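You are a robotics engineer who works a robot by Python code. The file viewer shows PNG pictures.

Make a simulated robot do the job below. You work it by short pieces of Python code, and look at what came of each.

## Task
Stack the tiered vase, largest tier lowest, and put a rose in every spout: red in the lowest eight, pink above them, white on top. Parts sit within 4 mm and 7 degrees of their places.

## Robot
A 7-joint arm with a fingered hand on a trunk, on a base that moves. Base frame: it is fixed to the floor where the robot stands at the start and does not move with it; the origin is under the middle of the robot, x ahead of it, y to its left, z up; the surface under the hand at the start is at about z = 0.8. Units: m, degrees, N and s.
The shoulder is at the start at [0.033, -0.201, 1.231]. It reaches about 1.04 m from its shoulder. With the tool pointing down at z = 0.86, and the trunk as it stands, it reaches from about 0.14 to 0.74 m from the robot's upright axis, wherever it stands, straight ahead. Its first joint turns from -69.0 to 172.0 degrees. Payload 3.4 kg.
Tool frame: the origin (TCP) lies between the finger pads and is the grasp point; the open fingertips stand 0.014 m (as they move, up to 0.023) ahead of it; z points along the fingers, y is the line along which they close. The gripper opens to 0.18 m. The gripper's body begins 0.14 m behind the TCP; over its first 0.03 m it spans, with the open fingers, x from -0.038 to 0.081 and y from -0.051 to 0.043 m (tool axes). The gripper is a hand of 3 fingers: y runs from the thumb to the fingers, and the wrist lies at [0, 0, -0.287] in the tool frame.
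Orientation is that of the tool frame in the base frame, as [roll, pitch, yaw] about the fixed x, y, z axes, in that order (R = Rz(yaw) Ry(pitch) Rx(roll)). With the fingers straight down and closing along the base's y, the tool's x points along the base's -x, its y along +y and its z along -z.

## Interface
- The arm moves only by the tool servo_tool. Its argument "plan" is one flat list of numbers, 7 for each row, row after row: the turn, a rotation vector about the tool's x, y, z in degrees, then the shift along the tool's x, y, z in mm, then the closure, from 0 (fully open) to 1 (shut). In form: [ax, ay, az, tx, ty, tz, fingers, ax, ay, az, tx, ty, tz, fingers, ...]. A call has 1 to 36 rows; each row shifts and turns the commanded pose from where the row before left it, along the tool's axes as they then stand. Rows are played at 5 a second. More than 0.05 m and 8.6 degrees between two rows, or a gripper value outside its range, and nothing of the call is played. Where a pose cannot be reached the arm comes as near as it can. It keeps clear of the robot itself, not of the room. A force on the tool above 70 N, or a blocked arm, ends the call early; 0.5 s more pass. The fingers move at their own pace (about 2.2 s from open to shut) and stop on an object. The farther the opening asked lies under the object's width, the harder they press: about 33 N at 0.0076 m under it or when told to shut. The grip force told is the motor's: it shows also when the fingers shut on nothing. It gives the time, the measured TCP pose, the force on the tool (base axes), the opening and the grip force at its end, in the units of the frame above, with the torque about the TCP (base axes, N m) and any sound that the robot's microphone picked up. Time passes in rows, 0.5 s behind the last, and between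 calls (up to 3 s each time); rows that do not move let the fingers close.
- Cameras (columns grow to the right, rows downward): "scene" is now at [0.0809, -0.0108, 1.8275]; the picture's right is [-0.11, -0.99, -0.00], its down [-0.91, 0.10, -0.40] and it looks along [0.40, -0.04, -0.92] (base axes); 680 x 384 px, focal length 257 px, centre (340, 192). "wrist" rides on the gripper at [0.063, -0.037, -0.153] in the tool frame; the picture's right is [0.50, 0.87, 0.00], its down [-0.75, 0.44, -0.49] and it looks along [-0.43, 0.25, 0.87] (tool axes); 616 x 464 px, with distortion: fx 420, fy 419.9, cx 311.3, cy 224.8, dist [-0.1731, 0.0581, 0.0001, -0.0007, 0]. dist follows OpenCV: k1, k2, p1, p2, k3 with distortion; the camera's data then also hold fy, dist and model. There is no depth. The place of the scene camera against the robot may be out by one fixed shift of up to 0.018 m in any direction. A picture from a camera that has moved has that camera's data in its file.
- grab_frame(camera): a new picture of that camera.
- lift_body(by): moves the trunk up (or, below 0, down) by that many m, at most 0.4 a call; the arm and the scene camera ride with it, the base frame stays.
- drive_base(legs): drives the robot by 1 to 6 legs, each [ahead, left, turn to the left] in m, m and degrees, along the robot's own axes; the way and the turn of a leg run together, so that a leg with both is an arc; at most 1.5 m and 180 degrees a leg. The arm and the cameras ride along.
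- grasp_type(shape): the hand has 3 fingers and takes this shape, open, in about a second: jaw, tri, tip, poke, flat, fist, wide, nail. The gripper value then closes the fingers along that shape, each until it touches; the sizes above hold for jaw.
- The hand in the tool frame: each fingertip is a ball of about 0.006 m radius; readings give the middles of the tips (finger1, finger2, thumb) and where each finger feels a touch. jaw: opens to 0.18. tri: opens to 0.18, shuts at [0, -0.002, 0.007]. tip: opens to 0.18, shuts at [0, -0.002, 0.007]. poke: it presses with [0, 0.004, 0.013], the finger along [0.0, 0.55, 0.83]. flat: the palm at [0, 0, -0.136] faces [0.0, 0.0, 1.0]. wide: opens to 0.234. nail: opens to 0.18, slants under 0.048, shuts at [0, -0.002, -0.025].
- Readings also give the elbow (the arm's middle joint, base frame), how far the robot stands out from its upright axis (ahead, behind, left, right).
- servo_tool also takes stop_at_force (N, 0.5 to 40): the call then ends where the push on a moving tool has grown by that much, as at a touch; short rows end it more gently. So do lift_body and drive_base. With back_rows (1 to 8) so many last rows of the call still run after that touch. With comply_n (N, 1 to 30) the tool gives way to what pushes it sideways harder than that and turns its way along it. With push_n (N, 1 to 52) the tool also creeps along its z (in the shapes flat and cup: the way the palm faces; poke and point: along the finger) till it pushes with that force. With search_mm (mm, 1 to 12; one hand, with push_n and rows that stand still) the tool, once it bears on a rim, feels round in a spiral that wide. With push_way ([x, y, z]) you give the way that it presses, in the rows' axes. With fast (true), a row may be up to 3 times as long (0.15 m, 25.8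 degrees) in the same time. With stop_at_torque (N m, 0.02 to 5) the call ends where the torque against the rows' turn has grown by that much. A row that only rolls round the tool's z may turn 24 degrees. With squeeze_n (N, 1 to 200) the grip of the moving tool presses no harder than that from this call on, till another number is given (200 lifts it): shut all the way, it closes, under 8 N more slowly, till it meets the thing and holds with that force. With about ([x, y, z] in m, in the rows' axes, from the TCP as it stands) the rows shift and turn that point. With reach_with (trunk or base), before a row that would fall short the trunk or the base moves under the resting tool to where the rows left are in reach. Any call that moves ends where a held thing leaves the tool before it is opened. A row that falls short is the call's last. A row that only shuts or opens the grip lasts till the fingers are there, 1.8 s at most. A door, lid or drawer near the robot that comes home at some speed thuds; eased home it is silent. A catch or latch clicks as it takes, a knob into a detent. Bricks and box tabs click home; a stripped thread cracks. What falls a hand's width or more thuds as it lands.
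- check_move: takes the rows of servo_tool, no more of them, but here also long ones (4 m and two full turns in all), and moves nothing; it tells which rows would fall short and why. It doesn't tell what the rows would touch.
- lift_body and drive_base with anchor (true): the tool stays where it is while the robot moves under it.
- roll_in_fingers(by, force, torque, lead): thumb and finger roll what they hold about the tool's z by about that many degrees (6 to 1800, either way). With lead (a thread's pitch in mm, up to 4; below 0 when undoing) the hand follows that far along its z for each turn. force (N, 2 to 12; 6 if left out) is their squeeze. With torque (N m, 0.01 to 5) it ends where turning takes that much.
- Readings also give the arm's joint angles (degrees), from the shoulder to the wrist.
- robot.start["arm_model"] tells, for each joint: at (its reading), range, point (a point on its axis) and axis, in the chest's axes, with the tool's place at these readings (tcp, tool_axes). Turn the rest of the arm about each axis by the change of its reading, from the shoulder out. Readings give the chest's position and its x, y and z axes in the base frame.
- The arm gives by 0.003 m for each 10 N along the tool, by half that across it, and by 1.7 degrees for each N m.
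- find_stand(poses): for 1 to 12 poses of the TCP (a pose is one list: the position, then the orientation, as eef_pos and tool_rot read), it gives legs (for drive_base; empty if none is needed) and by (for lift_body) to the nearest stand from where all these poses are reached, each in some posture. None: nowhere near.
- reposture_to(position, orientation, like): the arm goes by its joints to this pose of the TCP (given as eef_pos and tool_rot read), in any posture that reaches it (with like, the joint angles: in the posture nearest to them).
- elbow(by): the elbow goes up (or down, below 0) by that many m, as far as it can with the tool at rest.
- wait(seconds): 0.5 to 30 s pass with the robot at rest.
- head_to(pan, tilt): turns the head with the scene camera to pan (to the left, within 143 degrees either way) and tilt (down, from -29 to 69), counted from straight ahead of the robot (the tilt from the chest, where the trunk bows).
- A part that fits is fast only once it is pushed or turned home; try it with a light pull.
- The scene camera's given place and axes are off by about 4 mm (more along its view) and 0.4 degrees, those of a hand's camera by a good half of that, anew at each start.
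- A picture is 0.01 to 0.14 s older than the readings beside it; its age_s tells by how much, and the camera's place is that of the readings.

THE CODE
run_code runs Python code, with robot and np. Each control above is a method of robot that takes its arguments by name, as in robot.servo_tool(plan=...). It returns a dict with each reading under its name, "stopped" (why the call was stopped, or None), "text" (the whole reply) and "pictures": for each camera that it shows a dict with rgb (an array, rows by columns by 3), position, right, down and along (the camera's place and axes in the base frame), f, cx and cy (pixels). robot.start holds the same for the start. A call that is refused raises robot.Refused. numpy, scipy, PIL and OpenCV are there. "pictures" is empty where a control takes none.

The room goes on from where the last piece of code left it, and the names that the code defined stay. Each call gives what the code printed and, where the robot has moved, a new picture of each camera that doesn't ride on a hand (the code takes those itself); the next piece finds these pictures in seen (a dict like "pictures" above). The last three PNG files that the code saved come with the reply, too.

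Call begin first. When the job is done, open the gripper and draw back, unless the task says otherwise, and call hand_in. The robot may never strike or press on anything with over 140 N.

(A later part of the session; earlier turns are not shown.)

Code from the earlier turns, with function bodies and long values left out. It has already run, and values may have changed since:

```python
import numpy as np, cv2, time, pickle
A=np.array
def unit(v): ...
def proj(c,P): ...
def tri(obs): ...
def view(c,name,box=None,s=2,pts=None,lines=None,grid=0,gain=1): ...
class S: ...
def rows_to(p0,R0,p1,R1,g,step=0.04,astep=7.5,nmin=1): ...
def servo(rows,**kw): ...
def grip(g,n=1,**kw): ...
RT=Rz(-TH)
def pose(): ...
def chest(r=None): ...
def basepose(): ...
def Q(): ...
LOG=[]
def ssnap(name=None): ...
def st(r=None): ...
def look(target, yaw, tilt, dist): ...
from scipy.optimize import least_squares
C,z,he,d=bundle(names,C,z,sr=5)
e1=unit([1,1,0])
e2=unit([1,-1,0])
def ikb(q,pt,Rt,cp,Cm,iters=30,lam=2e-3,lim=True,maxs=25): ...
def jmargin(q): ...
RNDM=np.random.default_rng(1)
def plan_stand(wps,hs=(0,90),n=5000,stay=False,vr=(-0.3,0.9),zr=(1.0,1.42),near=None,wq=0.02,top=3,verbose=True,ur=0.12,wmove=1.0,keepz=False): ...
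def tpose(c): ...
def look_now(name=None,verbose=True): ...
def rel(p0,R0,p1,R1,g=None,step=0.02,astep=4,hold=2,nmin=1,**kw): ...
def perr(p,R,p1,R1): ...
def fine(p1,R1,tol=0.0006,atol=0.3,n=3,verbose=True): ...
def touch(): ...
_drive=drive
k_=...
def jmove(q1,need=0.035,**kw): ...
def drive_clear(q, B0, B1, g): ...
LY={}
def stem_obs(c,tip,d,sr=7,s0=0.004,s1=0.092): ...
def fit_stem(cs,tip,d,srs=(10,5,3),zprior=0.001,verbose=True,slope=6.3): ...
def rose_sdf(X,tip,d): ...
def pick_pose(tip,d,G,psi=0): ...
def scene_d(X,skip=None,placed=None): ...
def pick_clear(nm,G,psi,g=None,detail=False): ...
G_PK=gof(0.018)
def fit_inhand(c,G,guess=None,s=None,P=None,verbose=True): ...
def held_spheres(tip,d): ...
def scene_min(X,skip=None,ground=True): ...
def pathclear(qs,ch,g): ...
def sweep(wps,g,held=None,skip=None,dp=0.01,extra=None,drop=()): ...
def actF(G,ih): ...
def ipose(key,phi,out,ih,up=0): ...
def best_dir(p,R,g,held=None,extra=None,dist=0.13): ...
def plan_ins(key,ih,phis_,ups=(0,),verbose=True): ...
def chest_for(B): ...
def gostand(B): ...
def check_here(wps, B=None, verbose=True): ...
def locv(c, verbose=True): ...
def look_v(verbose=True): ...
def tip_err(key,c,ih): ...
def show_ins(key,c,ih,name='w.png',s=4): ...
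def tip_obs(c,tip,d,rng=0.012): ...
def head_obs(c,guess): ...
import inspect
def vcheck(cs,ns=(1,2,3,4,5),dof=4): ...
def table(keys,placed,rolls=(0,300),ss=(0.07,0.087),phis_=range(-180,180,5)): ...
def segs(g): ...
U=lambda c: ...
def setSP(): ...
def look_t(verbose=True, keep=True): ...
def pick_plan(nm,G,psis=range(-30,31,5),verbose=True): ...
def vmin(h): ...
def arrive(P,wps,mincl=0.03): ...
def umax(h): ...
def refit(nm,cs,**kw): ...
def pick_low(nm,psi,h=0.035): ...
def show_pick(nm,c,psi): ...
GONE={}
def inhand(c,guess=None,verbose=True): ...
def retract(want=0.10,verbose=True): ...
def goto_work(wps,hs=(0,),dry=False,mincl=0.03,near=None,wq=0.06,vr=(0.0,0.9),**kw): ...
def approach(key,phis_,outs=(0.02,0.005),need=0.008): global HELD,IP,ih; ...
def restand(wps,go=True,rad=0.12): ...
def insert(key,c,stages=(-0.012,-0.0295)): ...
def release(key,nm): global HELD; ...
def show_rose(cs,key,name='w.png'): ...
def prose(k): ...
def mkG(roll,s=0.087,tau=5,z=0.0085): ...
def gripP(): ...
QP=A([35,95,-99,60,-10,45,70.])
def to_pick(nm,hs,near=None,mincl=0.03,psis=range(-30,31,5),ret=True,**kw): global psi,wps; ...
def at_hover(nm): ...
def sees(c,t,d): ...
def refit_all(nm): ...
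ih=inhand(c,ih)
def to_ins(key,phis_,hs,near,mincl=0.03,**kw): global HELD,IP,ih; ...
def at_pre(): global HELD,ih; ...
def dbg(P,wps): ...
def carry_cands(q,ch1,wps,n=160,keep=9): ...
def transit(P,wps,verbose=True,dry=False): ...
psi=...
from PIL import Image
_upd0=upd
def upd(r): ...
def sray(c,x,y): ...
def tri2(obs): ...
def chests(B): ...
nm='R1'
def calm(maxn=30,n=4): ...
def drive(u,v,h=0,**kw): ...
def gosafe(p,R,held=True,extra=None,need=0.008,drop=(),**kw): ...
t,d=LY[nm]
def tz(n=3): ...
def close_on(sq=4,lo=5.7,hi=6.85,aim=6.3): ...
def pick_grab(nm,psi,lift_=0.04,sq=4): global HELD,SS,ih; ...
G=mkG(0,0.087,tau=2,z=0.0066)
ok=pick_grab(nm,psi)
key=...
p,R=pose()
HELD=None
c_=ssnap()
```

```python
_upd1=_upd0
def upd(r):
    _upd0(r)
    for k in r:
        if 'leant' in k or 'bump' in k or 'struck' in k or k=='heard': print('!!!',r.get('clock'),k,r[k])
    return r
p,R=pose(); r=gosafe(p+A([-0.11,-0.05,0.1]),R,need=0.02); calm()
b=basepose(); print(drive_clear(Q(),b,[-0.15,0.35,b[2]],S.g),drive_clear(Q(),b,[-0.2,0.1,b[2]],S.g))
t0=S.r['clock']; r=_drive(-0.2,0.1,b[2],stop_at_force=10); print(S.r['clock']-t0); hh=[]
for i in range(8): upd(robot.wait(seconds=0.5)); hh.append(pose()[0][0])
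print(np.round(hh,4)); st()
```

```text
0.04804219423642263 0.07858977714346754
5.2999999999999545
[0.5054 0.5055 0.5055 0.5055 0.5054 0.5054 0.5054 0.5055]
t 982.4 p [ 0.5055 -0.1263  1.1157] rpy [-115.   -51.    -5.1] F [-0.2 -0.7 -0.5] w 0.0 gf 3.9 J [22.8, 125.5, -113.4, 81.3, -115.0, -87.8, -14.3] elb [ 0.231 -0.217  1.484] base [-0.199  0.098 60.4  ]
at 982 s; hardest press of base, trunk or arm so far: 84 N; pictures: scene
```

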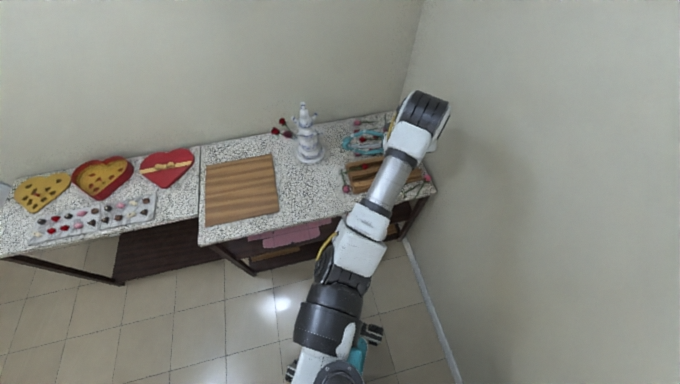

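```python
src=r'''
def drive(u,v,h=0,**kw):
    assert chest()[0][2]<1.345,'trunk too high for the ceiling lamp'
    kw.setdefault('stop_at_force',10)
    r=_drive(u,v,h,**kw); calm(n=3); return r
'''
exec(src); open('lib2.py','a').write(src)
grip(0.3,1,squeeze_n=10)
best=None
for yaw in range(-60,61,20):
    p,R=look((0.55,-0.28,0.82),yaw,15,0.42); q,e=ikb(np.tile(QP,(20,1))+RNDM.normal(0,15,(20,7)),p,R,*[np.tile(x,(20,)+(1,)*x.ndim) for x in chest()])
    pc=pathclear(q,chest(),S.g); sc=np.where(e<1e-3,np.minimum(jmargin(q),30)+300*np.minimum(pc,0.1),-99); i=sc.argmax(); print(yaw,q[i].round(0),sc[i].round(1),pc[i].round(3),p.round(2))
    if best is None or sc[i]>best[0]: best=(sc[i],q[i])
print(jmove(best[1],need=0.05,want=0.09)); calm(); st()
c=look_now('s1'); view(c,'w.png',s=2,gain=1.2)
```

```text
-60 [ 44. 127. -92.  68. -41.  80. 140.] 49.8 0.128 [ 0.48 -0.24  1.06]
-40 [ 61. 126. -88.  65. -63.  92. 127.] 51.0 0.13 [ 0.48 -0.27  1.06]
-20 [ 48. 127. -90.  66. -55.  84. 104.] 50.1 0.128 [ 0.47 -0.29  1.06]
0 [ 45. 127. -90.  65. -58.  82.  84.] 50.0 0.128 [ 0.48 -0.32  1.06]
20 [ 42. 127. -90.  65. -58.  77.  64.] 49.9 0.128 [ 0.5  -0.34  1.06]
40 [ 50. 126. -88.  64. -69.  78.  47.] 50.7 0.129 [ 0.52 -0.35  1.06]
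60 [ 66. 125. -85.  62. -85.  83.  29.] 52.0 0.131 [ 0.55 -0.36  1.06]
True
t 992.3 p [ 0.5489 -0.3569  1.0593] rpy [-172.8  -12.7 -120.7] F [-0.3 -0.6 -0.7] w 0.1245 gf 0.0 J [66.2, 125.6, -84.8, 63.1, -85.6, 82.7, 29.2] elb [ 0.191 -0.298  1.391] base [-0.199  0.098 60.4  ] 
loc n 470 d [-0.5  1.6  0.4] [-0.04 -0.07 -0.13] res px 0.06
at 992 s; hardest press of base, trunk or arm so far: 84 N; pictures: scene, w.png
```

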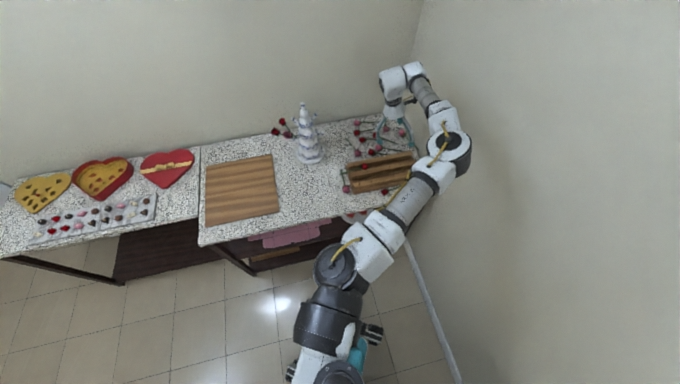

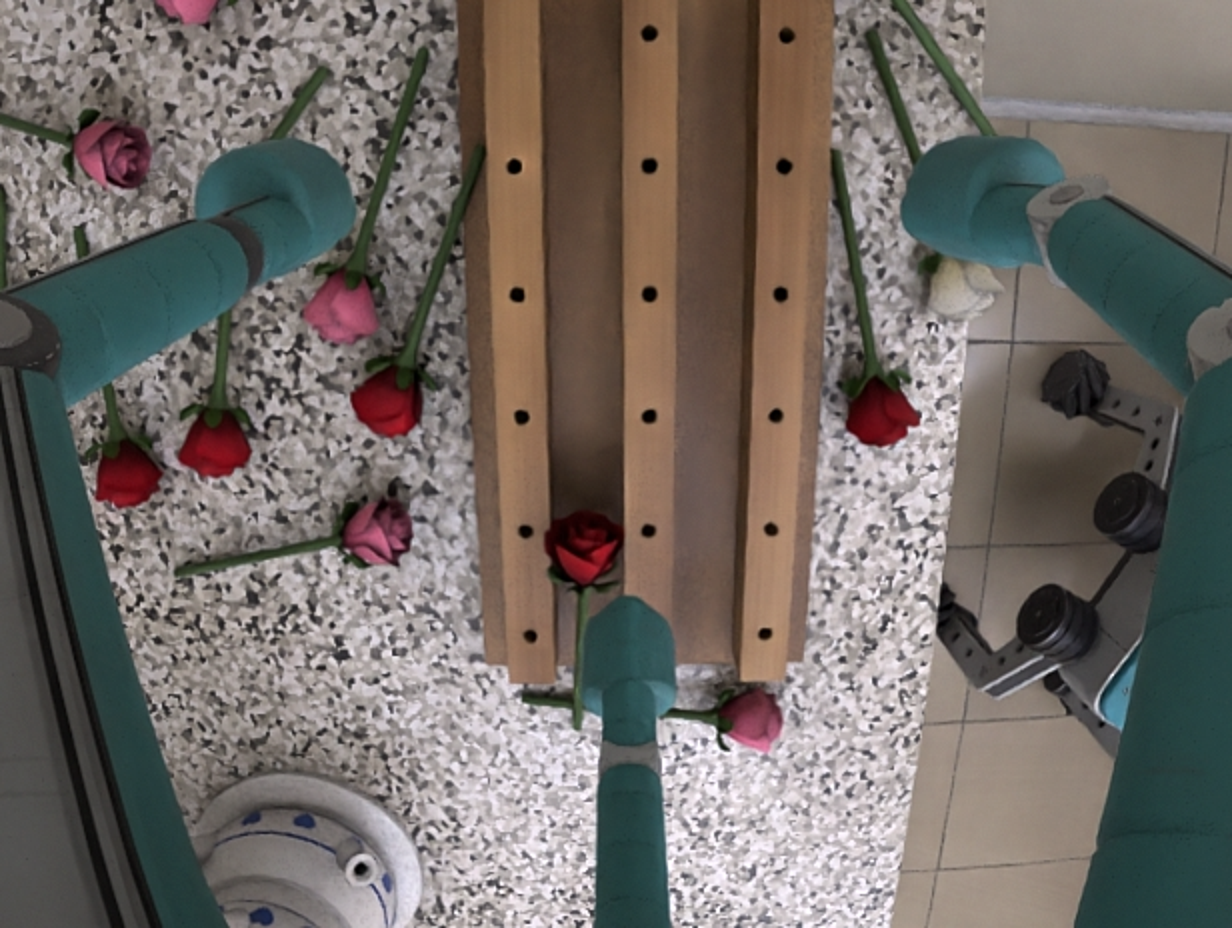

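```python
grip(0.0,1)
p,R=look((0.56,-0.16,0.815),60,10,0.34); r=gosafe(p,R,need=0.03); calm(n=3); c2=look_now('s2'); view(c2,'w1.png',s=2,gain=1.2)
p,R=look((0.56,-0.16,0.815),20,28,0.34); r=gosafe(p,R,need=0.03); calm(n=3); c3=look_now('s3'); view(c3,'w2.png',s=2,gain=1.2); st()
```

```text
loc n 417 d [ 0.2  2.1 -0.3] [-0.02  0.05  0.05] res px 0.04
loc n 575 d [0.4 0.5 0. ] [0.06 0.04 0.01] res px 0.04
t 1001.0 p [ 0.5007 -0.2287  0.9606] rpy [-179.5   -1.4 -159.8] F [ 0.6  0.  -0.1] w 0.1797 gf 0.0 J [73.4, 127.5, -98.0, 80.2, -76.2, 71.7, 80.2] elb [ 0.172 -0.311  1.367] base [-0.199  0.098 60.4  ]
at 1001 s; hardest press of base, trunk or arm so far: 84 N; pictures: scene, w1.png, w2.png
```

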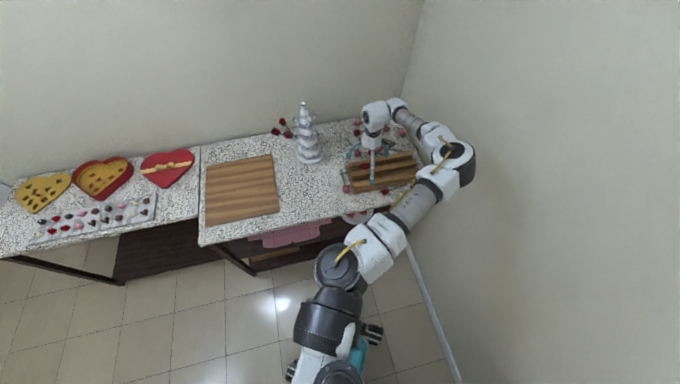

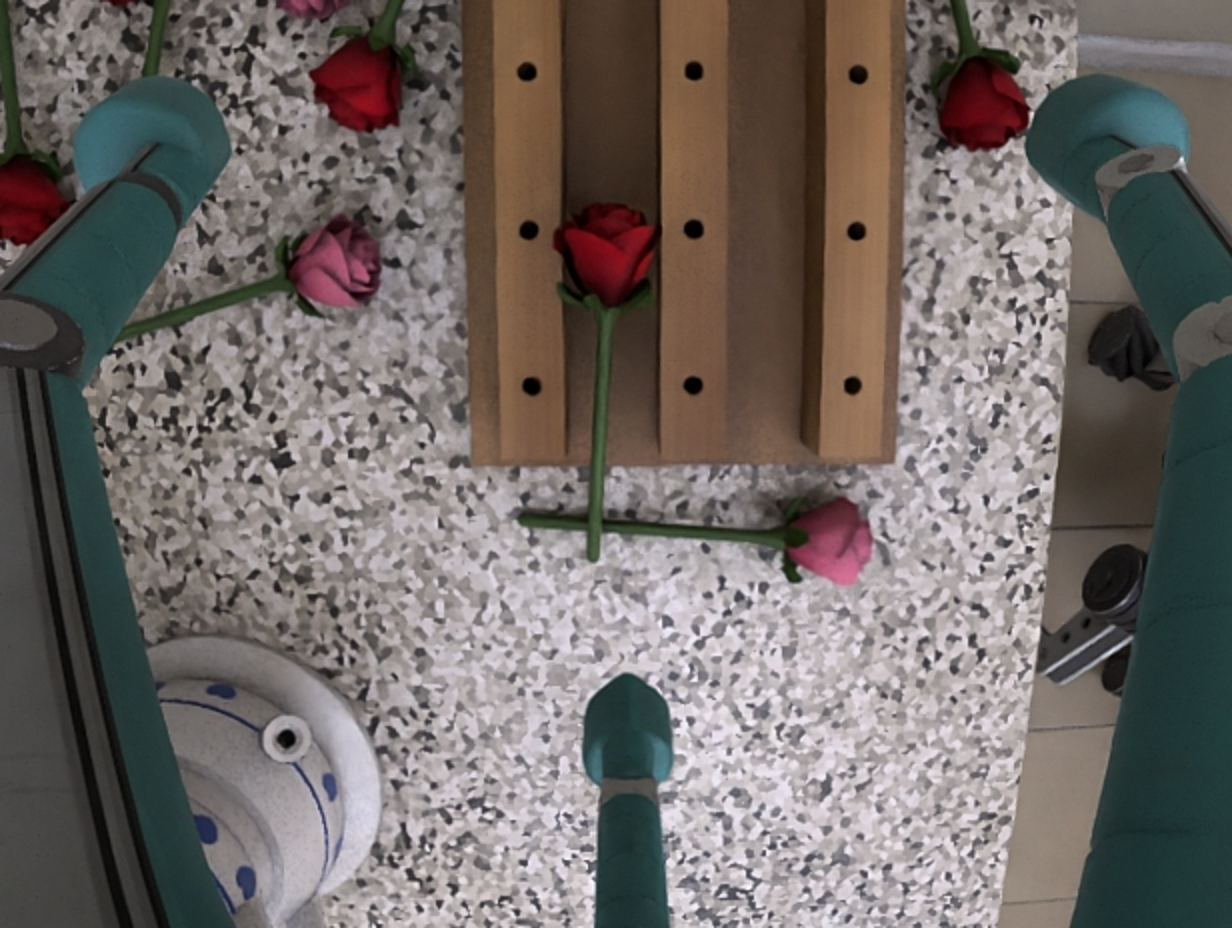

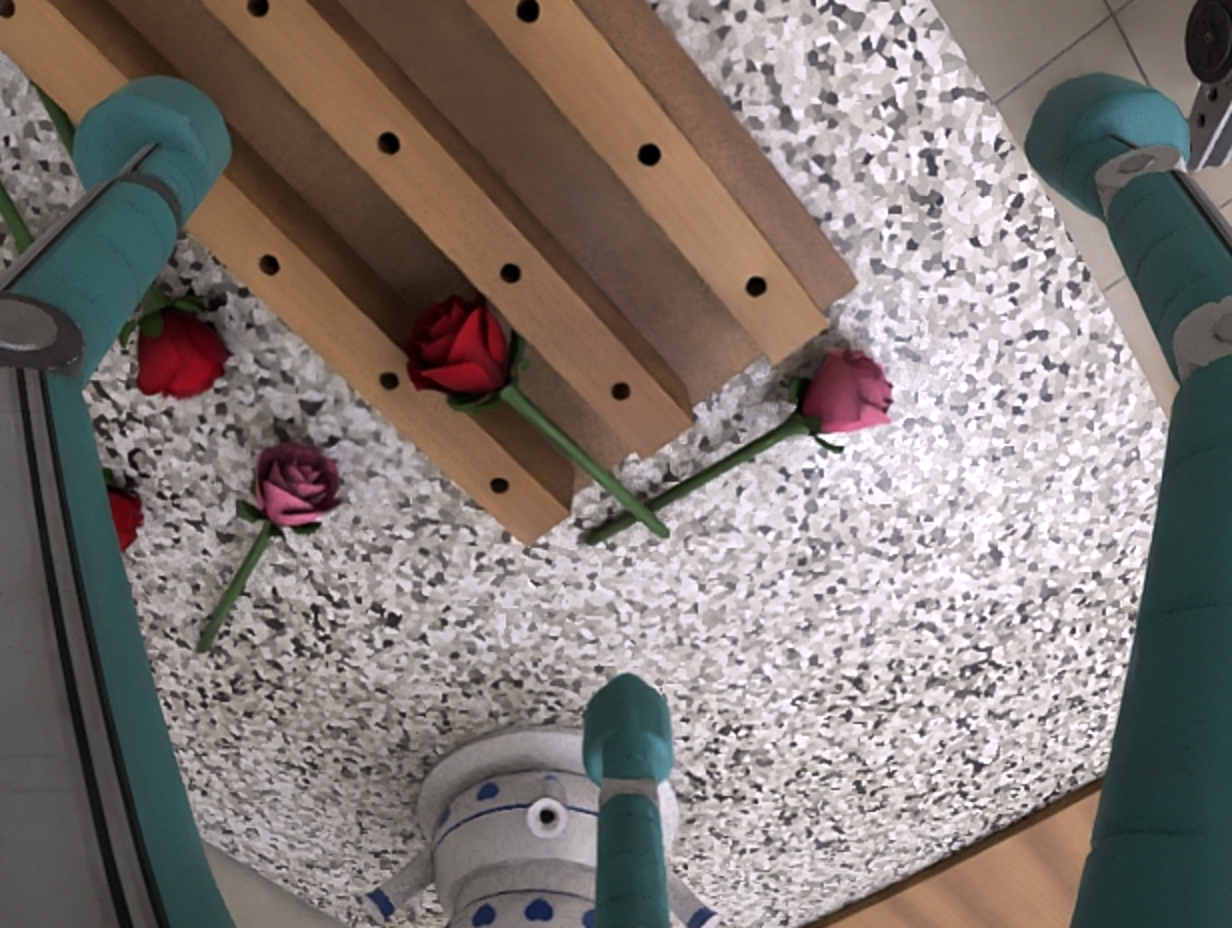

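```python
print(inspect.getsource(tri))
cs=[C['s1'],C['s2'],C['s3']]
def tri3(pts,cs=cs,sc=2):
    def f(X): return np.concatenate([proj(c,X)[0]-A(p)/sc for c,p in zip(cs,pts) if p is not None])
    s=least_squares(f,A([0.55,-0.2,0.82])); return s.x,np.abs(s.fun).max().round(1)
t,e1=tri3([(577,726),(593,558),(666,535)]); k_,e2=tri3([(583,588),(605,312),(510,394)]); print(t,e1,k_,e2,np.linalg.norm(k_-t))
d=unit(k_-t); LY['R1']=fit_stem(cs,t,d,srs=(6,4,3),zprior=0.05,tipz=t[2],slope=np.degrees(np.arcsin(d[2]))); t,d=LY['R1']; print('grip',t+d*0.087,'head',t+d*0.13)
refit('P2',cs,zprior=0.003)
for nm_,pts in dict(h_rear=[(531,636),(531,385),(499,485)],h_mid=[None,(693,385),(620,391)],h_front=[(765,633),(852,385),(756,286)],rear_in=[(556,682),(564,458),(570,511)],rear_out=[(511,682),(502,458),(528,546)],mid_a=[None,(661,456),(644,458)],mid_b=[None,(725,455),(693,423)],fr_a=[(743,681),(821,454),(778,366)],fr_b=[(784,681),(882,454),(829,324)],plate=[(803,661),(895,462),(857,288)]).items(): print(nm_,tri3(pts))
```

```text
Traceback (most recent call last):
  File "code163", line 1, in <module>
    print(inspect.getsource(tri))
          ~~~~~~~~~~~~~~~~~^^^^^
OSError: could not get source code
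at 1001 s; hardest press of base, trunk or arm so far: 84 N; pictures: none, as the robot has not moved
```

```python
cs=[C['s1'],C['s2'],C['s3']]
def tri3(pts,cs=cs,sc=2):
    def f(X): return np.concatenate([proj(c,X)[0]-A(p)/sc for c,p in zip(cs,pts) if p is not None])
    s=least_squares(f,A([0.55,-0.2,0.82])); return s.x,np.abs(s.fun).max().round(1)
t,e1=tri3([(577,726),(593,558),(666,535)]); k_,e2=tri3([(583,588),(605,312),(510,394)]); print(t,e1,k_,e2,np.linalg.norm(k_-t))
d=unit(k_-t); LY['R1']=fit_stem(cs,t,d,srs=(6,4,3),zprior=0.05,tipz=t[2],slope=np.degrees(np.arcsin(d[2]))); t,d=LY['R1']; print('grip',t+d*0.087,'head',t+d*0.13)
refit('P2',cs,zprior=0.003)
for nm_,pts in dict(h_rear=[(531,636),(531,385),(499,485)],h_mid=[None,(693,385),(620,391)],h_front=[(765,633),(852,385),(756,286)],rear_in=[(556,682),(564,458),(570,511)],rear_out=[(511,682),(502,458),(528,546)],mid_a=[None,(661,456),(644,458)],mid_b=[None,(725,455),(693,423)],fr_a=[(743,681),(821,454),(778,366)],fr_b=[(784,681),(882,454),(829,324)],plate=[(803,661),(895,462),(857,288)]).items(): print(nm_,tri3(pts))
```

```text
[ 0.5747 -0.1094  0.8094] 0.7 [ 0.5681 -0.212   0.8418] 2.0 0.10777924857444998
stem n [38, 41, 40] tips [True, True, True] tip [ 575.3 -109.4  808.3] az -94.0 slope 16.9 res 0.15 dia 4.0
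grip [ 0.5696 -0.1924  0.8337] head [ 0.5668 -0.2335  0.8462]
stem n [17, 41, 39] tips [True, True, True] tip [ 606.5 -124.8  802.6] az 177.4 slope 6.7 res 0.10 dia 4.5
P2 shift 3.0 mm, 4.6 deg
h_rear (array([ 0.5956, -0.1867,  0.8439]), np.float64(0.5))
h_mid (array([ 0.5362, -0.1866,  0.8434]), np.float64(0.1))
h_front (array([ 0.4763, -0.1867,  0.8427]), np.float64(0.1))
rear_in (array([ 0.584 , -0.1591,  0.8415]), np.float64(0.6))
rear_out (array([ 0.6071, -0.1589,  0.8425]), np.float64(0.4))
mid_a (array([ 0.5476, -0.1594,  0.8414]), np.float64(0.2))
mid_b (array([ 0.5239, -0.1605,  0.8446]), np.float64(0.1))
fr_a (array([ 0.4874, -0.1605,  0.8462]), np.float64(1.0))
fr_b (array([ 0.4647, -0.161 ,  0.8464]), np.float64(0.6))
plate (array([ 0.4482, -0.1517,  0.813 ]), np.float64(1.3))
at 1001 s; hardest press of base, trunk or arm so far: 84 N; pictures: none, as the robot has not moved
```

```python
s_=open('lib2.py').read(); s_='def scene_d'+s_.split('def scene_d')[-1].split('def pathclear')[0]
old="d['rack']=np.minimum(box(u0,u1,v0,v1,0.81),box(0.457,0.615,-0.508,-0.155,0.845))"; assert old in s_
src=s_.replace(old,"d['rack']=np.min([box(0.447,0.627,-0.508,-0.151,0.812)]+[box(a,b,-0.503,-0.159,0.8445) for a,b in ((0.464,0.488),(0.5235,0.548),(0.5835,0.6075))],0)")
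src+=r'''
def holding():
    return S.r['gripper_width']>0.0008 or bool(S.r.get('touch'))
def pick_grab(nm,psi,lift_=0.04,sq=4,sq2=10,slide=0):
    global ih,HELD,SS
    p,R=pick_pose(*LY[nm],G,psi)
    c=fine(p-R[:,2]*0.022,R,tol=0.0009,atol=0.5,n=2,verbose=False); p0,R0=tpose(c)
    r=rel(p0,R0,p,R,step=0.004,stop_at_force=2.5)
    if r['stopped']: st(); return False
    for i in range(3):
        c=look_now(verbose=False); p0,R0=tpose(c); e,a=perr(p0,R0,p,R); print('at stem',e,a,(p0*1000).round(1))
        if (np.linalg.norm(e)<1.3 and abs(e@R[:,2])<0.6) or i==2: break
        rel(p0,R0,p,R,step=0.002,stop_at_force=2.5)
    if np.linalg.norm(e)>3: return False
    S.pk0=c; t,d=LY[nm]
    if not close_on(sq,lo=5.9,hi=7.0,aim=6.5): return False
    grip(1.0,3,squeeze_n=sq2); print(' firm: z %.1f contacts %.1f'%tz(2),'w',S.r['gripper_width'],'gf',S.r['gripper_force'])
    c=look_now(verbose=False); p0,R0=tpose(c); SS=float((p0+R0@G['P']-t)@d); print('s',round(SS,4))
    p0,R0=pose()
    if slide is not 0:
        p1=p0+A([0,0,0.003]); servo(rows_to(p0,R0,p1,R0,1.0,0.002,4)+rows_to(p1,R0,p1+slide,R0,1.0,0.005,4),stop_at_force=3); p0,R0=pose()
    r=rel(p0,R0,p0+A([0,0,lift_]),R0,step=0.005,stop_at_force=3)
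    c=look_now(verbose=False); S.pk=c; ih=inhand(c); print(head_obs(c,(367,85)),'w',S.r['gripper_width'],touch())
    if ih is None: return False
    HELD=held_spheres(*ih); GONE[nm]=LY.pop(nm); return True
'''.replace('slide is not 0','np.any(slide)')
exec(src); open('lib2.py','a').write(src)
nm='P2'; G=mkG(0,0.087,tau=6,z=0.0069); psi,wps=pick_plan(nm,G); print([(x,pick_clear(nm,G,x,detail=True)['rack'].__round__(4)) for x in (10,15,20,25,30)])
check_here(wps); plan_stand(wps,hs=(60,),keepz=True,near=Q(),top=3,wq=0.04,vr=(-0.25,0.9))
```

```text
P2 psi 30 clear 12.2 rack table 5.9 hover sweep (0.03457337884042206, 'table')
[(10, 0.0006), (15, 0.0043), (20, 0.0072), (25, 0.0102), (30, 0.0122)]
from here: jm 20 cl 0.054 jump 11 [  50.   93.  -89.   76. -100.   75.  139.]
B [-0.199  0.098 60.4    1.307] q0 [-22. 112. -26.  82. -78.  70. 140.] q1 [-32. 100. -20.  75. -86.  64. 139.] jm 32 cl 0.054 jump 4 sc 43.5
B [-0.199  0.098 60.4    1.307] q0 [-21. 111. -26.  82. -79.  71. 140.] q1 [-30.  99. -21.  75. -88.  65. 139.] jm 32 cl 0.053 jump 4 sc 43.4
B [-0.199  0.098 60.4    1.307] q0 [ -1. 100. -30.  82. -93.  84. 141.] q1 [ -4.  94. -39.  75. -96.  71. 139.] jm 31 cl 0.054 jump 4 sc 42.2
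at 1001 s; hardest press of base, trunk or arm so far: 84 N; pictures: none, as the robot has not moved
```

```python
grip(G_PK,1); psi,wps=pick_plan(nm,G,(20,)); print(check_here(wps))
p,R=pose(); r=gosafe(p+A([0,0.05,0.01]),wps[0][1],need=0.02); r=r and gosafe(*wps[0],need=0.02)
if r: calm(n=3); st(); c=at_hover(nm)
```

```text
P2 psi 20 clear 7.2 rack table 7.8 hover sweep (0.03246730942029896, 'rack')
from here: jm 20 cl 0.075 jump 10 [ 55.  99. -96.  78. -91.  65. 133.]
(np.float64(19.5), np.float64(0.07486721993652845))
t 1010.1 p [ 0.5226 -0.0746  0.9293] rpy [-160.    -1.   179.6] F [-0.1 -0.3  0.5] w 0.023 gf 0.1 J [56.0, 104.6, -78.7, 85.9, -94.3, 82.7, 134.8] elb [ 0.295 -0.21   1.347] base [-0.199  0.098 60.4  ] 
loc n 348 d [-0.1  0.8 -0.2] [0.06 0.09 0.02] res px 0.05
stem n [22] tips [False] tip [ 606.4 -125.   802.5] az 177.4 slope 6.3 res 0.10 dia 4.7
P2 shift 0.7 mm, 0.4 deg
loc n 189 d [-0.2 -0.  -0.1] [-0.05  0.02  0.07] res px 0.04
stem n [41, 22] tips [True, False] tip [ 607.1 -125.2  801.3] az 177.7 slope 5.5 res 0.19 dia 4.9
P2 shift 2.6 mm, 0.9 deg
(1.8, 'head') {'table': 5.0, 'rack': 6.2, 'head': 1.8}
at 1015 s; hardest press of base, trunk or arm so far: 84 N; pictures: scene, w.png
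```

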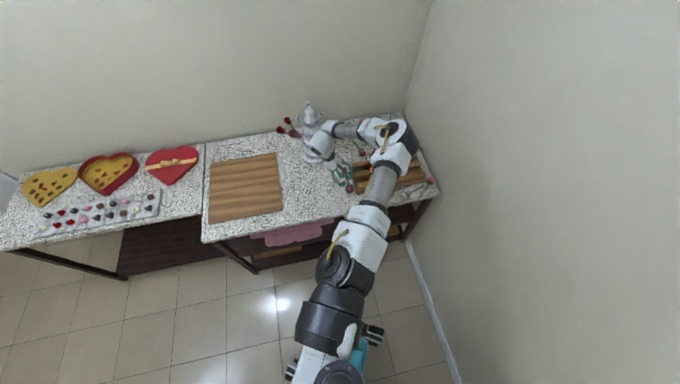

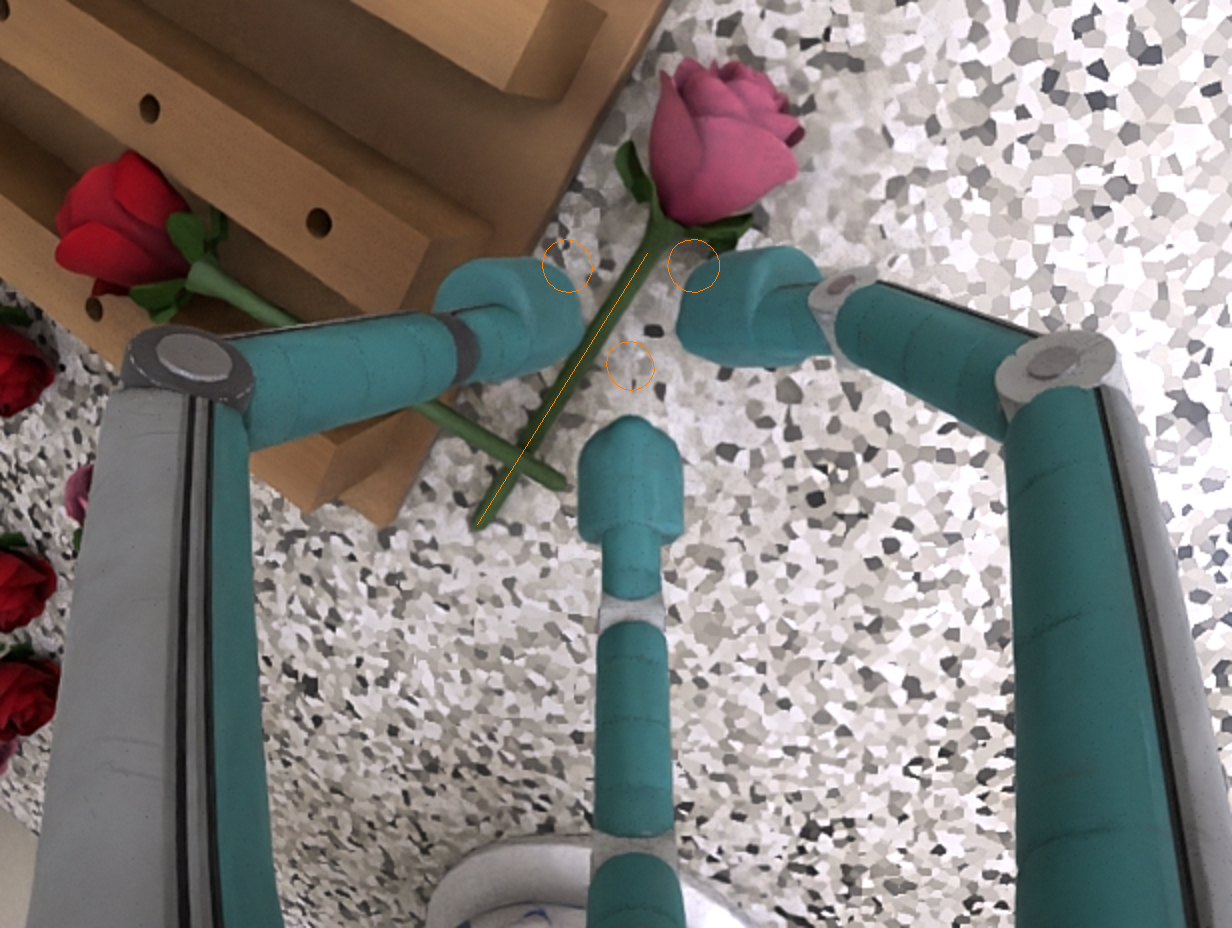

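```python
refit(nm,[C['l'],C['h'],C['s1'],C['s2'],C['s3']],srs=(5,3,2.5),zprior=0.0007,slope=6.7)
print({k:round(v*1000,1) for k,v in pick_clear(nm,G,psi,detail=True).items() if v<0.025})
d=LY[nm][1]; ok=pick_grab(nm,psi,slide=unit(A([d[0],d[1],0]))*0.04+A([0,0.004,0])); print(ok); st(); view(S.pk,'w.png',s=1.5,gain=1.3)
if ok:
    for key,phs in (((4,0),range(-70,-29,10)),((3,45),range(85,106,5))):
        IP=plan_ins(key,ih,phs)
        for hs in ((30,),(60,)): plan_stand(IP['wps'],hs=hs,keepz=True,near=Q(),top=2,wq=0.04,vr=(-0.1,0.9))
```

```text
stem n [41, 21, 17, 41, 38] tips [True, False, True, True, True] tip [ 606.2 -124.9  802.8] az 177.5 slope 6.7 res 0.14 dia 4.6
P2 shift 3.5 mm, 1.2 deg
{'table': 8.1, 'rack': 7.1, 'R1': 22.9, 'head': 1.8}
Traceback (most recent call last):
  File "code167", line 3, in <module>
    d=LY[nm][1]; ok=pick_grab(nm,psi,slide=unit(A([d[0],d[1],0]))*0.04+A([0,0.004,0])); print(ok); st(); view(S.pk,'w.png',s=1.5,gain=1.3)
                    ~~~~~~~~~^^^^^^^^^^^^^^^^^^^^^^^^^^^^^^^^^^^^^^^^^^^^^^^^^^^^^^^^^
  File "code30", line 23, in fine
    assert np.linalg.norm(e)<15
           ^^^^^^^^^^^^^^^^^^^^
AssertionError
at 1015 s; hardest press of base, trunk or arm so far: 84 N; pictures: none, as the robot has not moved
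```

```python
s_=open('lib2.py').read(); s_='def pick_grab'+s_.split('def pick_grab')[-1]
old="    c=fine(p-R[:,2]*0.022"
src=s_.replace(old,"    c=look_now(verbose=False); p0,R0=tpose(c); assert np.linalg.norm(p0-p)<0.05; rel(p0,R0,p-R[:,2]*0.022,R,step=0.005)\n"+old)
exec(src); open('lib2.py','a').write(src)
d=LY[nm][1]; ok=pick_grab(nm,psi,slide=unit(A([d[0],d[1],0]))*0.04+A([0,0.004,0])); print(ok); st(); view(S.pk,'w.png',s=1.5,gain=1.3)
if ok:
    for key,phs in (((4,0),range(-70,-29,10)),((3,45),range(85,106,5))):
        IP=plan_ins(key,ih,phs)
        for hs in ((30,),(60,)): plan_stand(IP['wps'],hs=hs,keepz=True,near=Q(),top=2,wq=0.04,vr=(-0.1,0.9))
```

```text
at stem [ 0.4 -0.9  0.9] [ 0.09 -0.21  0.04] [ 520.4 -117.   819.5]
at stem [-0.7  1.  -0.4] [-0.18  0.22  0.12] [ 519.3 -115.1  818.2]
 pinch z 6.6 contacts 3.0 w 0.0084 gf 4.3
 firm: z 6.3 contacts 3.0 w 0.0076 gf 10.0
s 0.0877
inhand n 28 tip True [-86.5  -4.4  20.8] yaw 0.1 dtau 3.6 dx [ 0.  -1.9  0.3] tip px [226.2 298.9]
(array([363.8,  94.6]), 7323) w 0.0076 {'touch': [[0.0049, -0.0007, 0.0049], [-0.0046, -0.001, 0.0075], [-0.0003, -0.0068, 0.0061]]}
True
t 1030.5 p [ 0.4796 -0.1105  0.8595] rpy [-160.    -1.3  179.7] F [-0.3 -0.3 -0.9] w 0.0076 gf 10.0 J [49.2, 106.8, -86.8, 91.0, -92.5, 68.5, 138.6] elb [ 0.286 -0.213  1.356] base [-0.199  0.098 60.4  ] 
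[(-70, 0, 24, 'back'), (-60, 0, 28, 'vase'), (-50, 0, 28, 'vase'), (-40, 0, 28, 'vase'), (-30, 0, 28, 'vase')]
phi -70 up 0 clear 23.5 back in (array([-0.4082,  0.4082,  0.8165]), 0.022892321020364762, 'vase', 0.07213856822535067) out (array([-0.4472, -0.8944,  0.    ]), 0.016175948898750226, 'own', 0.08352396216529366)
B [ 0.025  0.003 30.     1.299] q0 [  58.   51.  -22.   57.  -70.   77. -112.] q1 [  23.   63.   -3.   57.  -53.   82. -134.] jm 32 cl 0.048 jump 6 sc 29.0
B [ 0.025 -0.012 30.     1.299] q0 [  59.   51.  -24.   58.  -69.   75. -112.] q1 [  23.   63.   -6.   59.  -52.   80. -133.] jm 33 cl 0.042 jump 6 sc 26.9
B [ 0.025 -0.092 60.     1.299] q0 [ -15.   68.   47.   77.  -65.   68. -104.] q1 [ -33.   48.   69.   75.  -64.   83. -124.] jm 32 cl 0.035 jump 5 sc 22.3
B [ 0.007 -0.009 60.     1.299] q0 [ 109.  109. -101.   74.  -34.   62. -122.] q1 [ 107.  125. -113.   67.  -23.   75. -148.] jm 22 cl 0.048 jump 6 sc 21.2
[(85, 0, 13, 'vase'), (90, 0, 17, 'vase'), (95, 0, 15, (2, 90)), (100, 0, 6, (2, 90)), (105, 0, -3, (2, 90))]
phi 90 up 0 clear 17.5 vase in (array([-0.4082,  0.4082,  0.8165]), 0.02534388241171837, 'vase', 0.07738829267024994) out (array([-0.4082,  0.8165,  0.4082]), 0.01158256857487339, 'own', 0.07193949998782612)
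B [-0.094  0.616 30.     1.299] q0 [ 34.  27.  20.  79. -52. -63. 102.] q1 [ 23.  20.  19.  83. -59. -63. 111.] jm 43 cl 0.080 jump 6 sc 34.0
B [-0.088  0.626 30.     1.299] q0 [ 24.  49.  -2.  83. -31. -78. 120.] q1 [ 14.  44.  -3.  88. -37. -81. 128.] jm 31 cl 0.112 jump 6 sc 33.8
B [-0.095  0.545 60.     1.299] q0 [ 38.  23.  70.  92. -63. -44.  75.] q1 [ 33.  10.  74.  96. -73. -38.  88.] jm 33 cl 0.071 jump 6 sc 34.3
B [-0.089  0.615 60.     1.299] q0 [ 40.  28.  78.  91. -55. -39.  63.] q1 [ 38.  15.  83.  96. -62. -30.  72.] jm 38 cl 0.082 jump 8 sc 33.5
at 1031 s; hardest press of base, trunk or arm so far: 84 N; pictures: scene, w.png
```

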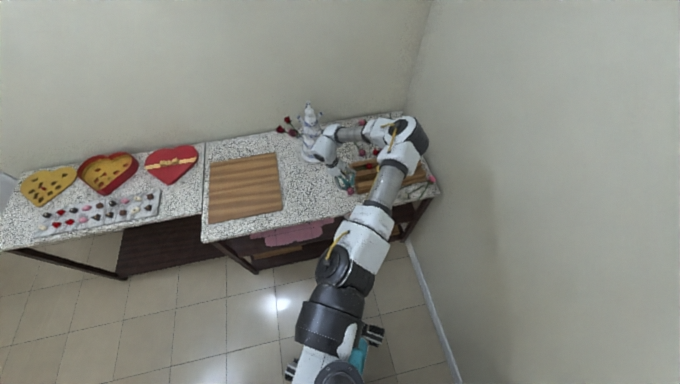

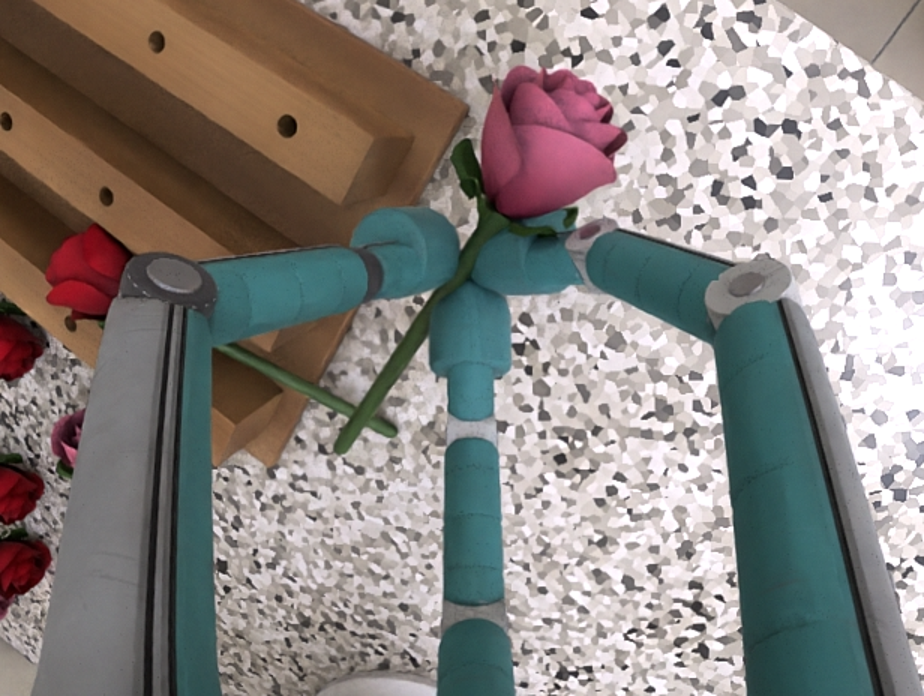

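```python
p,R=pose(); r=gosafe(p+A([0.0,0.0,0.07]),R,need=0.002); print(touch(),S.r['gripper_width'])
key=(4,0)
for ph in (-55,-45,-35):
    IP=plan_ins(key,ih,(ph,),verbose=False); print(ph,round(IP['c'],3),IP['ein'].round(2),IP['eout'].round(2))
    for hs in ((30,),(60,)): plan_stand(IP['wps'],hs=hs,keepz=True,near=A([25,105,-106,59,-114,-80,-7.]),top=2,wq=0.015,vr=(-0.1,0.9))
```

```text
{'touch': [[0.0052, -0.0005, 0.005], [-0.0047, -0.001, 0.0073], [0.0002, -0.0074, 0.006]]} 0.0075
-55 0.028 [-0.33 -0.67  0.67] [-0.45 -0.89  0.  ]
B [ 0.025  0.125 30.     1.301] q0 [ 40.  76.  -5.  74. 115. -80.  80.] q1 [-17.  74.  39.  82. 122. -74.  69.] jm 35 cl 0.099 jump 14 sc 44.7
B [ 0.025  0.128 30.     1.301] q0 [  46.   74.  -18.   52.  -60.   83. -122.] q1 [ -12.   75.   22.   63.  -48.   75. -133.] jm 32 cl 0.096 jump 10 sc 44.6
B [-0.085  0.035 60.     1.301] q0 [  -8.  119.  -64.   40. -133.  -81.   31.] q1 [  -2.  116.  -79.   52. -125.  -79.   13.] jm 28 cl 0.088 jump 7 sc 46.7
B [-0.033  0.12  60.     1.301] q0 [   6.  121.  -81.   44. -133.  -86.   26.] q1 [  13.  116.  -98.   51. -126.  -87.    9.] jm 26 cl 0.080 jump 5 sc 45.3
-45 0.028 [-0.33 -0.67  0.67] [-0.45 -0.89  0.  ]
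B [-0.009  0.095 30.     1.301] q0 [ 105.   81.  -99.   60.  -45.   63. -118.] q1 [  91.   94. -101.   74.  -34.   52. -130.] jm 42 cl 0.065 jump 4 sc 45.4
B [ 0.017  0.118 30.     1.301] q0 [  99.   86.  -90.   65.  -47.   65. -116.] q1 [  85.   99.  -96.   78.  -33.   53. -132.] jm 40 cl 0.073 jump 4 sc 45.3
B [-0.07   0.163 60.     1.301] q0 [  -0.  120.  -84.   36. -129.  -84.   30.] q1 [   6.  116. -100.   48. -122.  -82.   12.] jm 27 cl 0.112 jump 5 sc 46.8
B [-0.073  0.178 60.     1.301] q0 [  -2.  117.  -88.   30. -124.  -88.   31.] q1 [   4.  113. -104.   42. -116.  -86.   13.] jm 27 cl 0.112 jump 6 sc 46.6
-35 0.028 [-0.33 -0.67  0.67] [-0.45 -0.89  0.  ]
B [ 0.025  0.119 30.     1.301] q0 [ 111.   89.  -97.   74.  -64.   62. -100.] q1 [ 103.  102. -103.   87.  -58.   50. -110.] jm 41 cl 0.065 jump 4 sc 45.6
B [ 0.025  0.11  30.     1.301] q0 [ 54.  87. -37.  75. -68.  64. -98.] q1 [  42.  106.  -62.   91.  -32.   36. -125.] jm 41 cl 0.063 jump 9 sc 45.6
B [-0.086 -0.066 60.     1.301] q0 [130.  29.  95.  69. -81. -79.  26.] q1 [127.  33.  99.  84. -76. -80.   6.] jm 35 cl 0.108 jump 4 sc 46.5
B [-0.048 -0.066 60.     1.301] q0 [131.  25.  94.  79. -81. -81.  21.] q1 [128.  30.  98.  93. -75. -82.   2.] jm 33 cl 0.102 jump 3 sc 46.3
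at 1032 s; hardest press of base, trunk or arm so far: 84 N; pictures: scene
```

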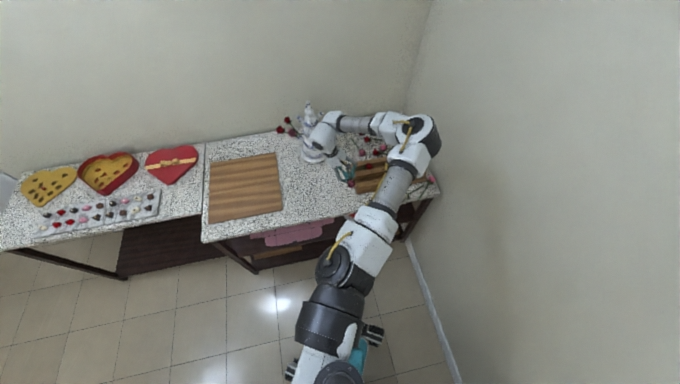

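```python
src=r'''
def gostand(B):
    b=basepose()
    if HELD is not None and not holding(): print('ROSE LOST'); return False
    if np.hypot(B[0]-b[0],B[1]-b[1])<0.012 and abs(B[2]-b[2])<1.5: return True
    c=drive_clear(Q(),b,B,S.g)
    if c<0.03: print('NOT DRIVEN',round(c,3)); return False
    r=drive(B[0],B[1],B[2] if abs(B[2]-b[2])>1.5 else b[2])
    if HELD is not None and not holding(): print('ROSE LOST'); return False
    return not (r and r['stopped'])
'''
exec(src); open('lib2.py','a').write(src)
c=to_ins(key,(-55,),(60,),A([0,118,-78,48,-128,-80,22.]),mincl=0.03,vr=(0.0,0.3))
```

```text
phi -55 clear 28.4 [-0.33 -0.67  0.67] [-0.45 -0.89  0.  ]
retract [-0.1   0.    0.07] [0.074 0.129 0.129]
B [-0.087  0.047 60.     1.298] q [ -12.  118.  -67.   36. -127.  -84.   31.] [  -7.  115.  -81.   48. -120.  -83.   13.] jm 29 cl 0.088
transit via [-0.18  0.55 60.4 ] [-0.02  0.02  0.11 -0.  ] [  -9.  129.  -69.   37. -127.  -88.   39.] clearance 0.113  drive 0.093
from here: jm 18 cl 0.088 jump 7 [  -6.  115.  -82.   48. -120.  -84.   13.]
t 1073.6 p [ 0.8368 -0.0829  1.2289] rpy [-133.3  -43.7   13.4] F [ 0.  -0.6 -0.7] w 0.0086 gf 10.0 J [-7.7, 120.3, -71.9, 40.9, -126.6, -84.2, 27.9] elb [ 0.431 -0.167  1.469] base [-0.076  0.051 60.6  ] 
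 look_t [32, 55, 62, 61, 9] gran 283 d [-0.1 -0.1  1.1] [-0.02  0.    0.01] yaw [-0.0, 1.2, 1.5, 2.1, 0.1] res 0.18
inhand n 31 tip True [-84.   -5.9  30.4] yaw 1.1 dtau 10.6 dx [ 0.1 -1.9  0.4] tip px [228.3 283.7]
(array([366. , 101.8]), 7799) 0.0086 9.8 {'touch': [[0.0044, 0.0005, 0.0025], [-0.0042, -0.0014, 0.0066], [0.0, -0.0077, 0.0062]]}
at 1075 s; hardest press of base, trunk or arm so far: 84 N; pictures: scene, w.png
```

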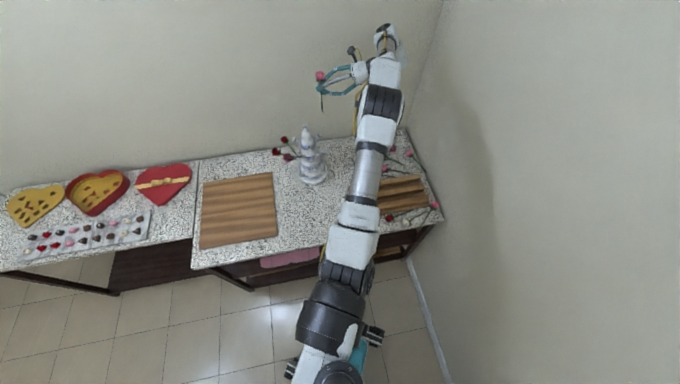

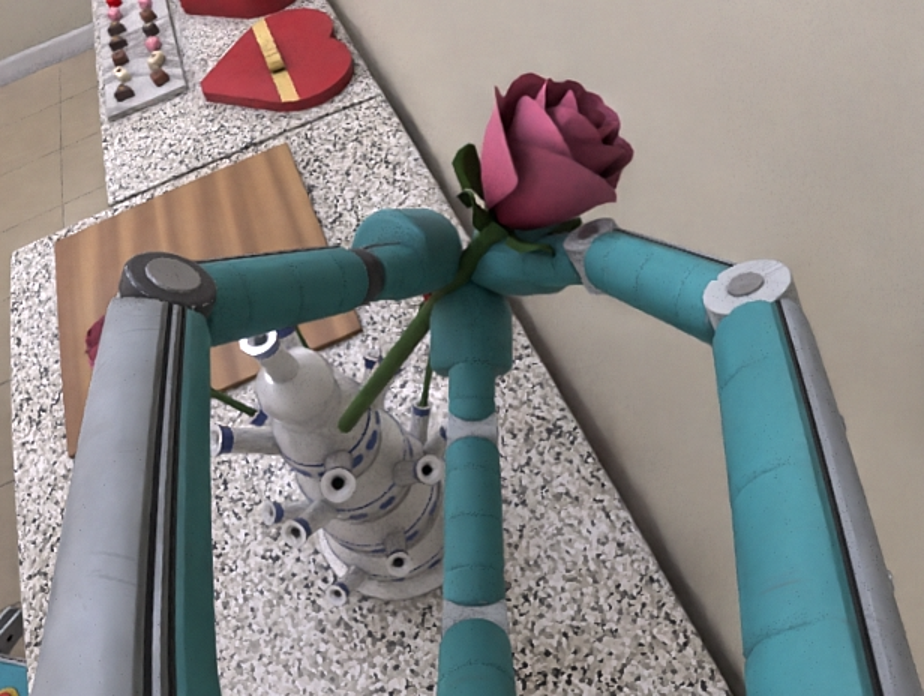

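```python
s_=open('lib2.py').read(); s_='def transit'+s_.split('def transit')[-1].split('def drive')[0].split('\nLAMP')[0]
old="-0.01*np.linalg.norm(off),Bm"; assert old in s_
src=s_.replace(old,"-0.01*np.linalg.norm(off)-0.035*(np.hypot(x[0]-b[0],x[1]-b[1])+np.hypot(x[0]-B[0],x[1]-B[1])),Bm")
src+=r'''
def finish(key,nm,phis_,need=0.008):
    c=approach(key,phis_,outs=(0.018,0.005),need=need); print(touch())
    if c is None: return None
    e=tip_err(key,c,ih)
    if np.linalg.norm(e[1])>0.0025:
        rel(*tpose(c),*ipose(key,IP['phi'],0.004,ih),step=0.003); c=look_t(False); e=tip_err(key,c,ih); print('again',(e[1]*1000).round(1))
        if np.linalg.norm(e[1])>0.0025: return None
    show_ins(key,c,ih,'w0.png',s=3)
    ok=insert(key,c); c=S.c; view(c,'w1.png',s=1.5,gain=1.3); print('seated',ok)
    if not ok: return None
    c=release(key,nm); st(); show_rose(S.c,key,'w2.png'); return c
'''
exec(src); open('lib2.py','a').write(src)
c=finish(key,'P2',range(-60,-34,5))
```

```text
[(-60, 0, 25, 'back'), (-55, 0, 29, 'back'), (-50, 0, 31, 'vase'), (-45, 0, 31, 'vase'), (-40, 0, 31, 'vase'), (-35, 0, 31, 'vase')]
phi -55 up 0 clear 29.0 back in (array([-0.3333, -0.6667,  0.6667]), 0.022089552626013757, 'vase', 0.0723446939300591) out (array([-0.4472, -0.8944,  0.    ]), 0.012844405971604574, 'own', 0.08628330206871032)
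from here: jm 21 cl 0.066 jump 13 [ -11.  114.  -79.   44. -125.  -87.   16.]
 look_t [35, 58, 51, 36, 0] gran 203 d [-0.  -0.1  0.8] [ 0.01 -0.01  0.  ] yaw [0.0, 1.2, 1.7, 2.0, 0.1] res 0.19
inhand n 31 tip True [-84.1  -6.   30.4] yaw 1.3 dtau 10.4 dx [ 0.1 -1.5  0.3] tip px [228.1 283.8]
 look_t [34, 51, 41, 31, 0] gran 179 d [0.  0.1 1. ] [ 0.   -0.01 -0.  ] yaw [0.1, 1.2, 1.7, 2.2, 0.1] res 0.19
inhand n 29 tip True [-83.9  -5.8  30.5] yaw 1.2 dtau 10.6 dx [ 0.1 -1.6  0.4] tip px [228.4 283.6]
out 17.2 [-0.4  0.3  0.3] ang 0.1 w 0.0086 9.8
 look_t [34, 44, 34, 31, 0] gran 200 d [-0.   0.   1.1] [-0.   -0.01  0.  ] yaw [0.2, 1.1, 1.4, 2.3, 0.1] res 0.16
inhand n 29 tip True [-84.1  -5.8  30.2] yaw 1.1 dtau 10.3 dx [ 0.1 -1.7  0.4] tip px [228.3 284. ]
out 4.2 [-0.6 -0.1  0.5] ang 0.1 w 0.0086 9.8
{'touch': [[0.0052, -0.0003, 0.0041], [-0.0037, -0.0015, 0.0057], [-0.0001, -0.0066, 0.0065]]}
out -11.3 [ 0.8  0.1 -0.6] F ax -0.08 lat 0.46 head (array([366.1, 101.8]), 7858) 0.0086
out -29.3 [ 0.3 -0.7 -0.2] F ax -0.10 lat 0.16 head (array([365.7, 101.7]), 7848) 0.0086
out -30.2 [-0.4 -0.3  0.4] F ax 0.16 lat 0.21 head (array([365.3, 102. ]), 7887)
out -30.9 [ 0.  -0.1 -0. ] F ax 2.07 lat 0.17 head (array([366.2, 101.8]), 7936)
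seated True
back (0.030772061467170715, 'vase') sy 4.7
leave (array([-0.4472, -0.8944,  0.    ]), 0.014404412169588526, (4, 0), 0.08925354307889938)
 look_t [44, 41, 25, 51, 20] gran 426 d [-0.2 -0.1  0.7] [-0.   -0.02  0.01] yaw [-0.0, 1.1, 1.9, 1.6, 0.1] res 0.2
t 1104.3 p [ 0.7911 -0.1248  1.1192] rpy [-137.9  -40.    20.7] F [-0.1 -1.  -0.4] w 0.025 gf 0.0 J [-13.7, 114.4, -78.7, 43.4, -122.0, -87.8, 15.5] elb [ 0.444 -0.17   1.43 ] base [-0.076  0.051 60.6  ]
at 1104 s; hardest press of base, trunk or arm so far: 84 N; pictures: scene, w0.png, w1.png, w2.png
```

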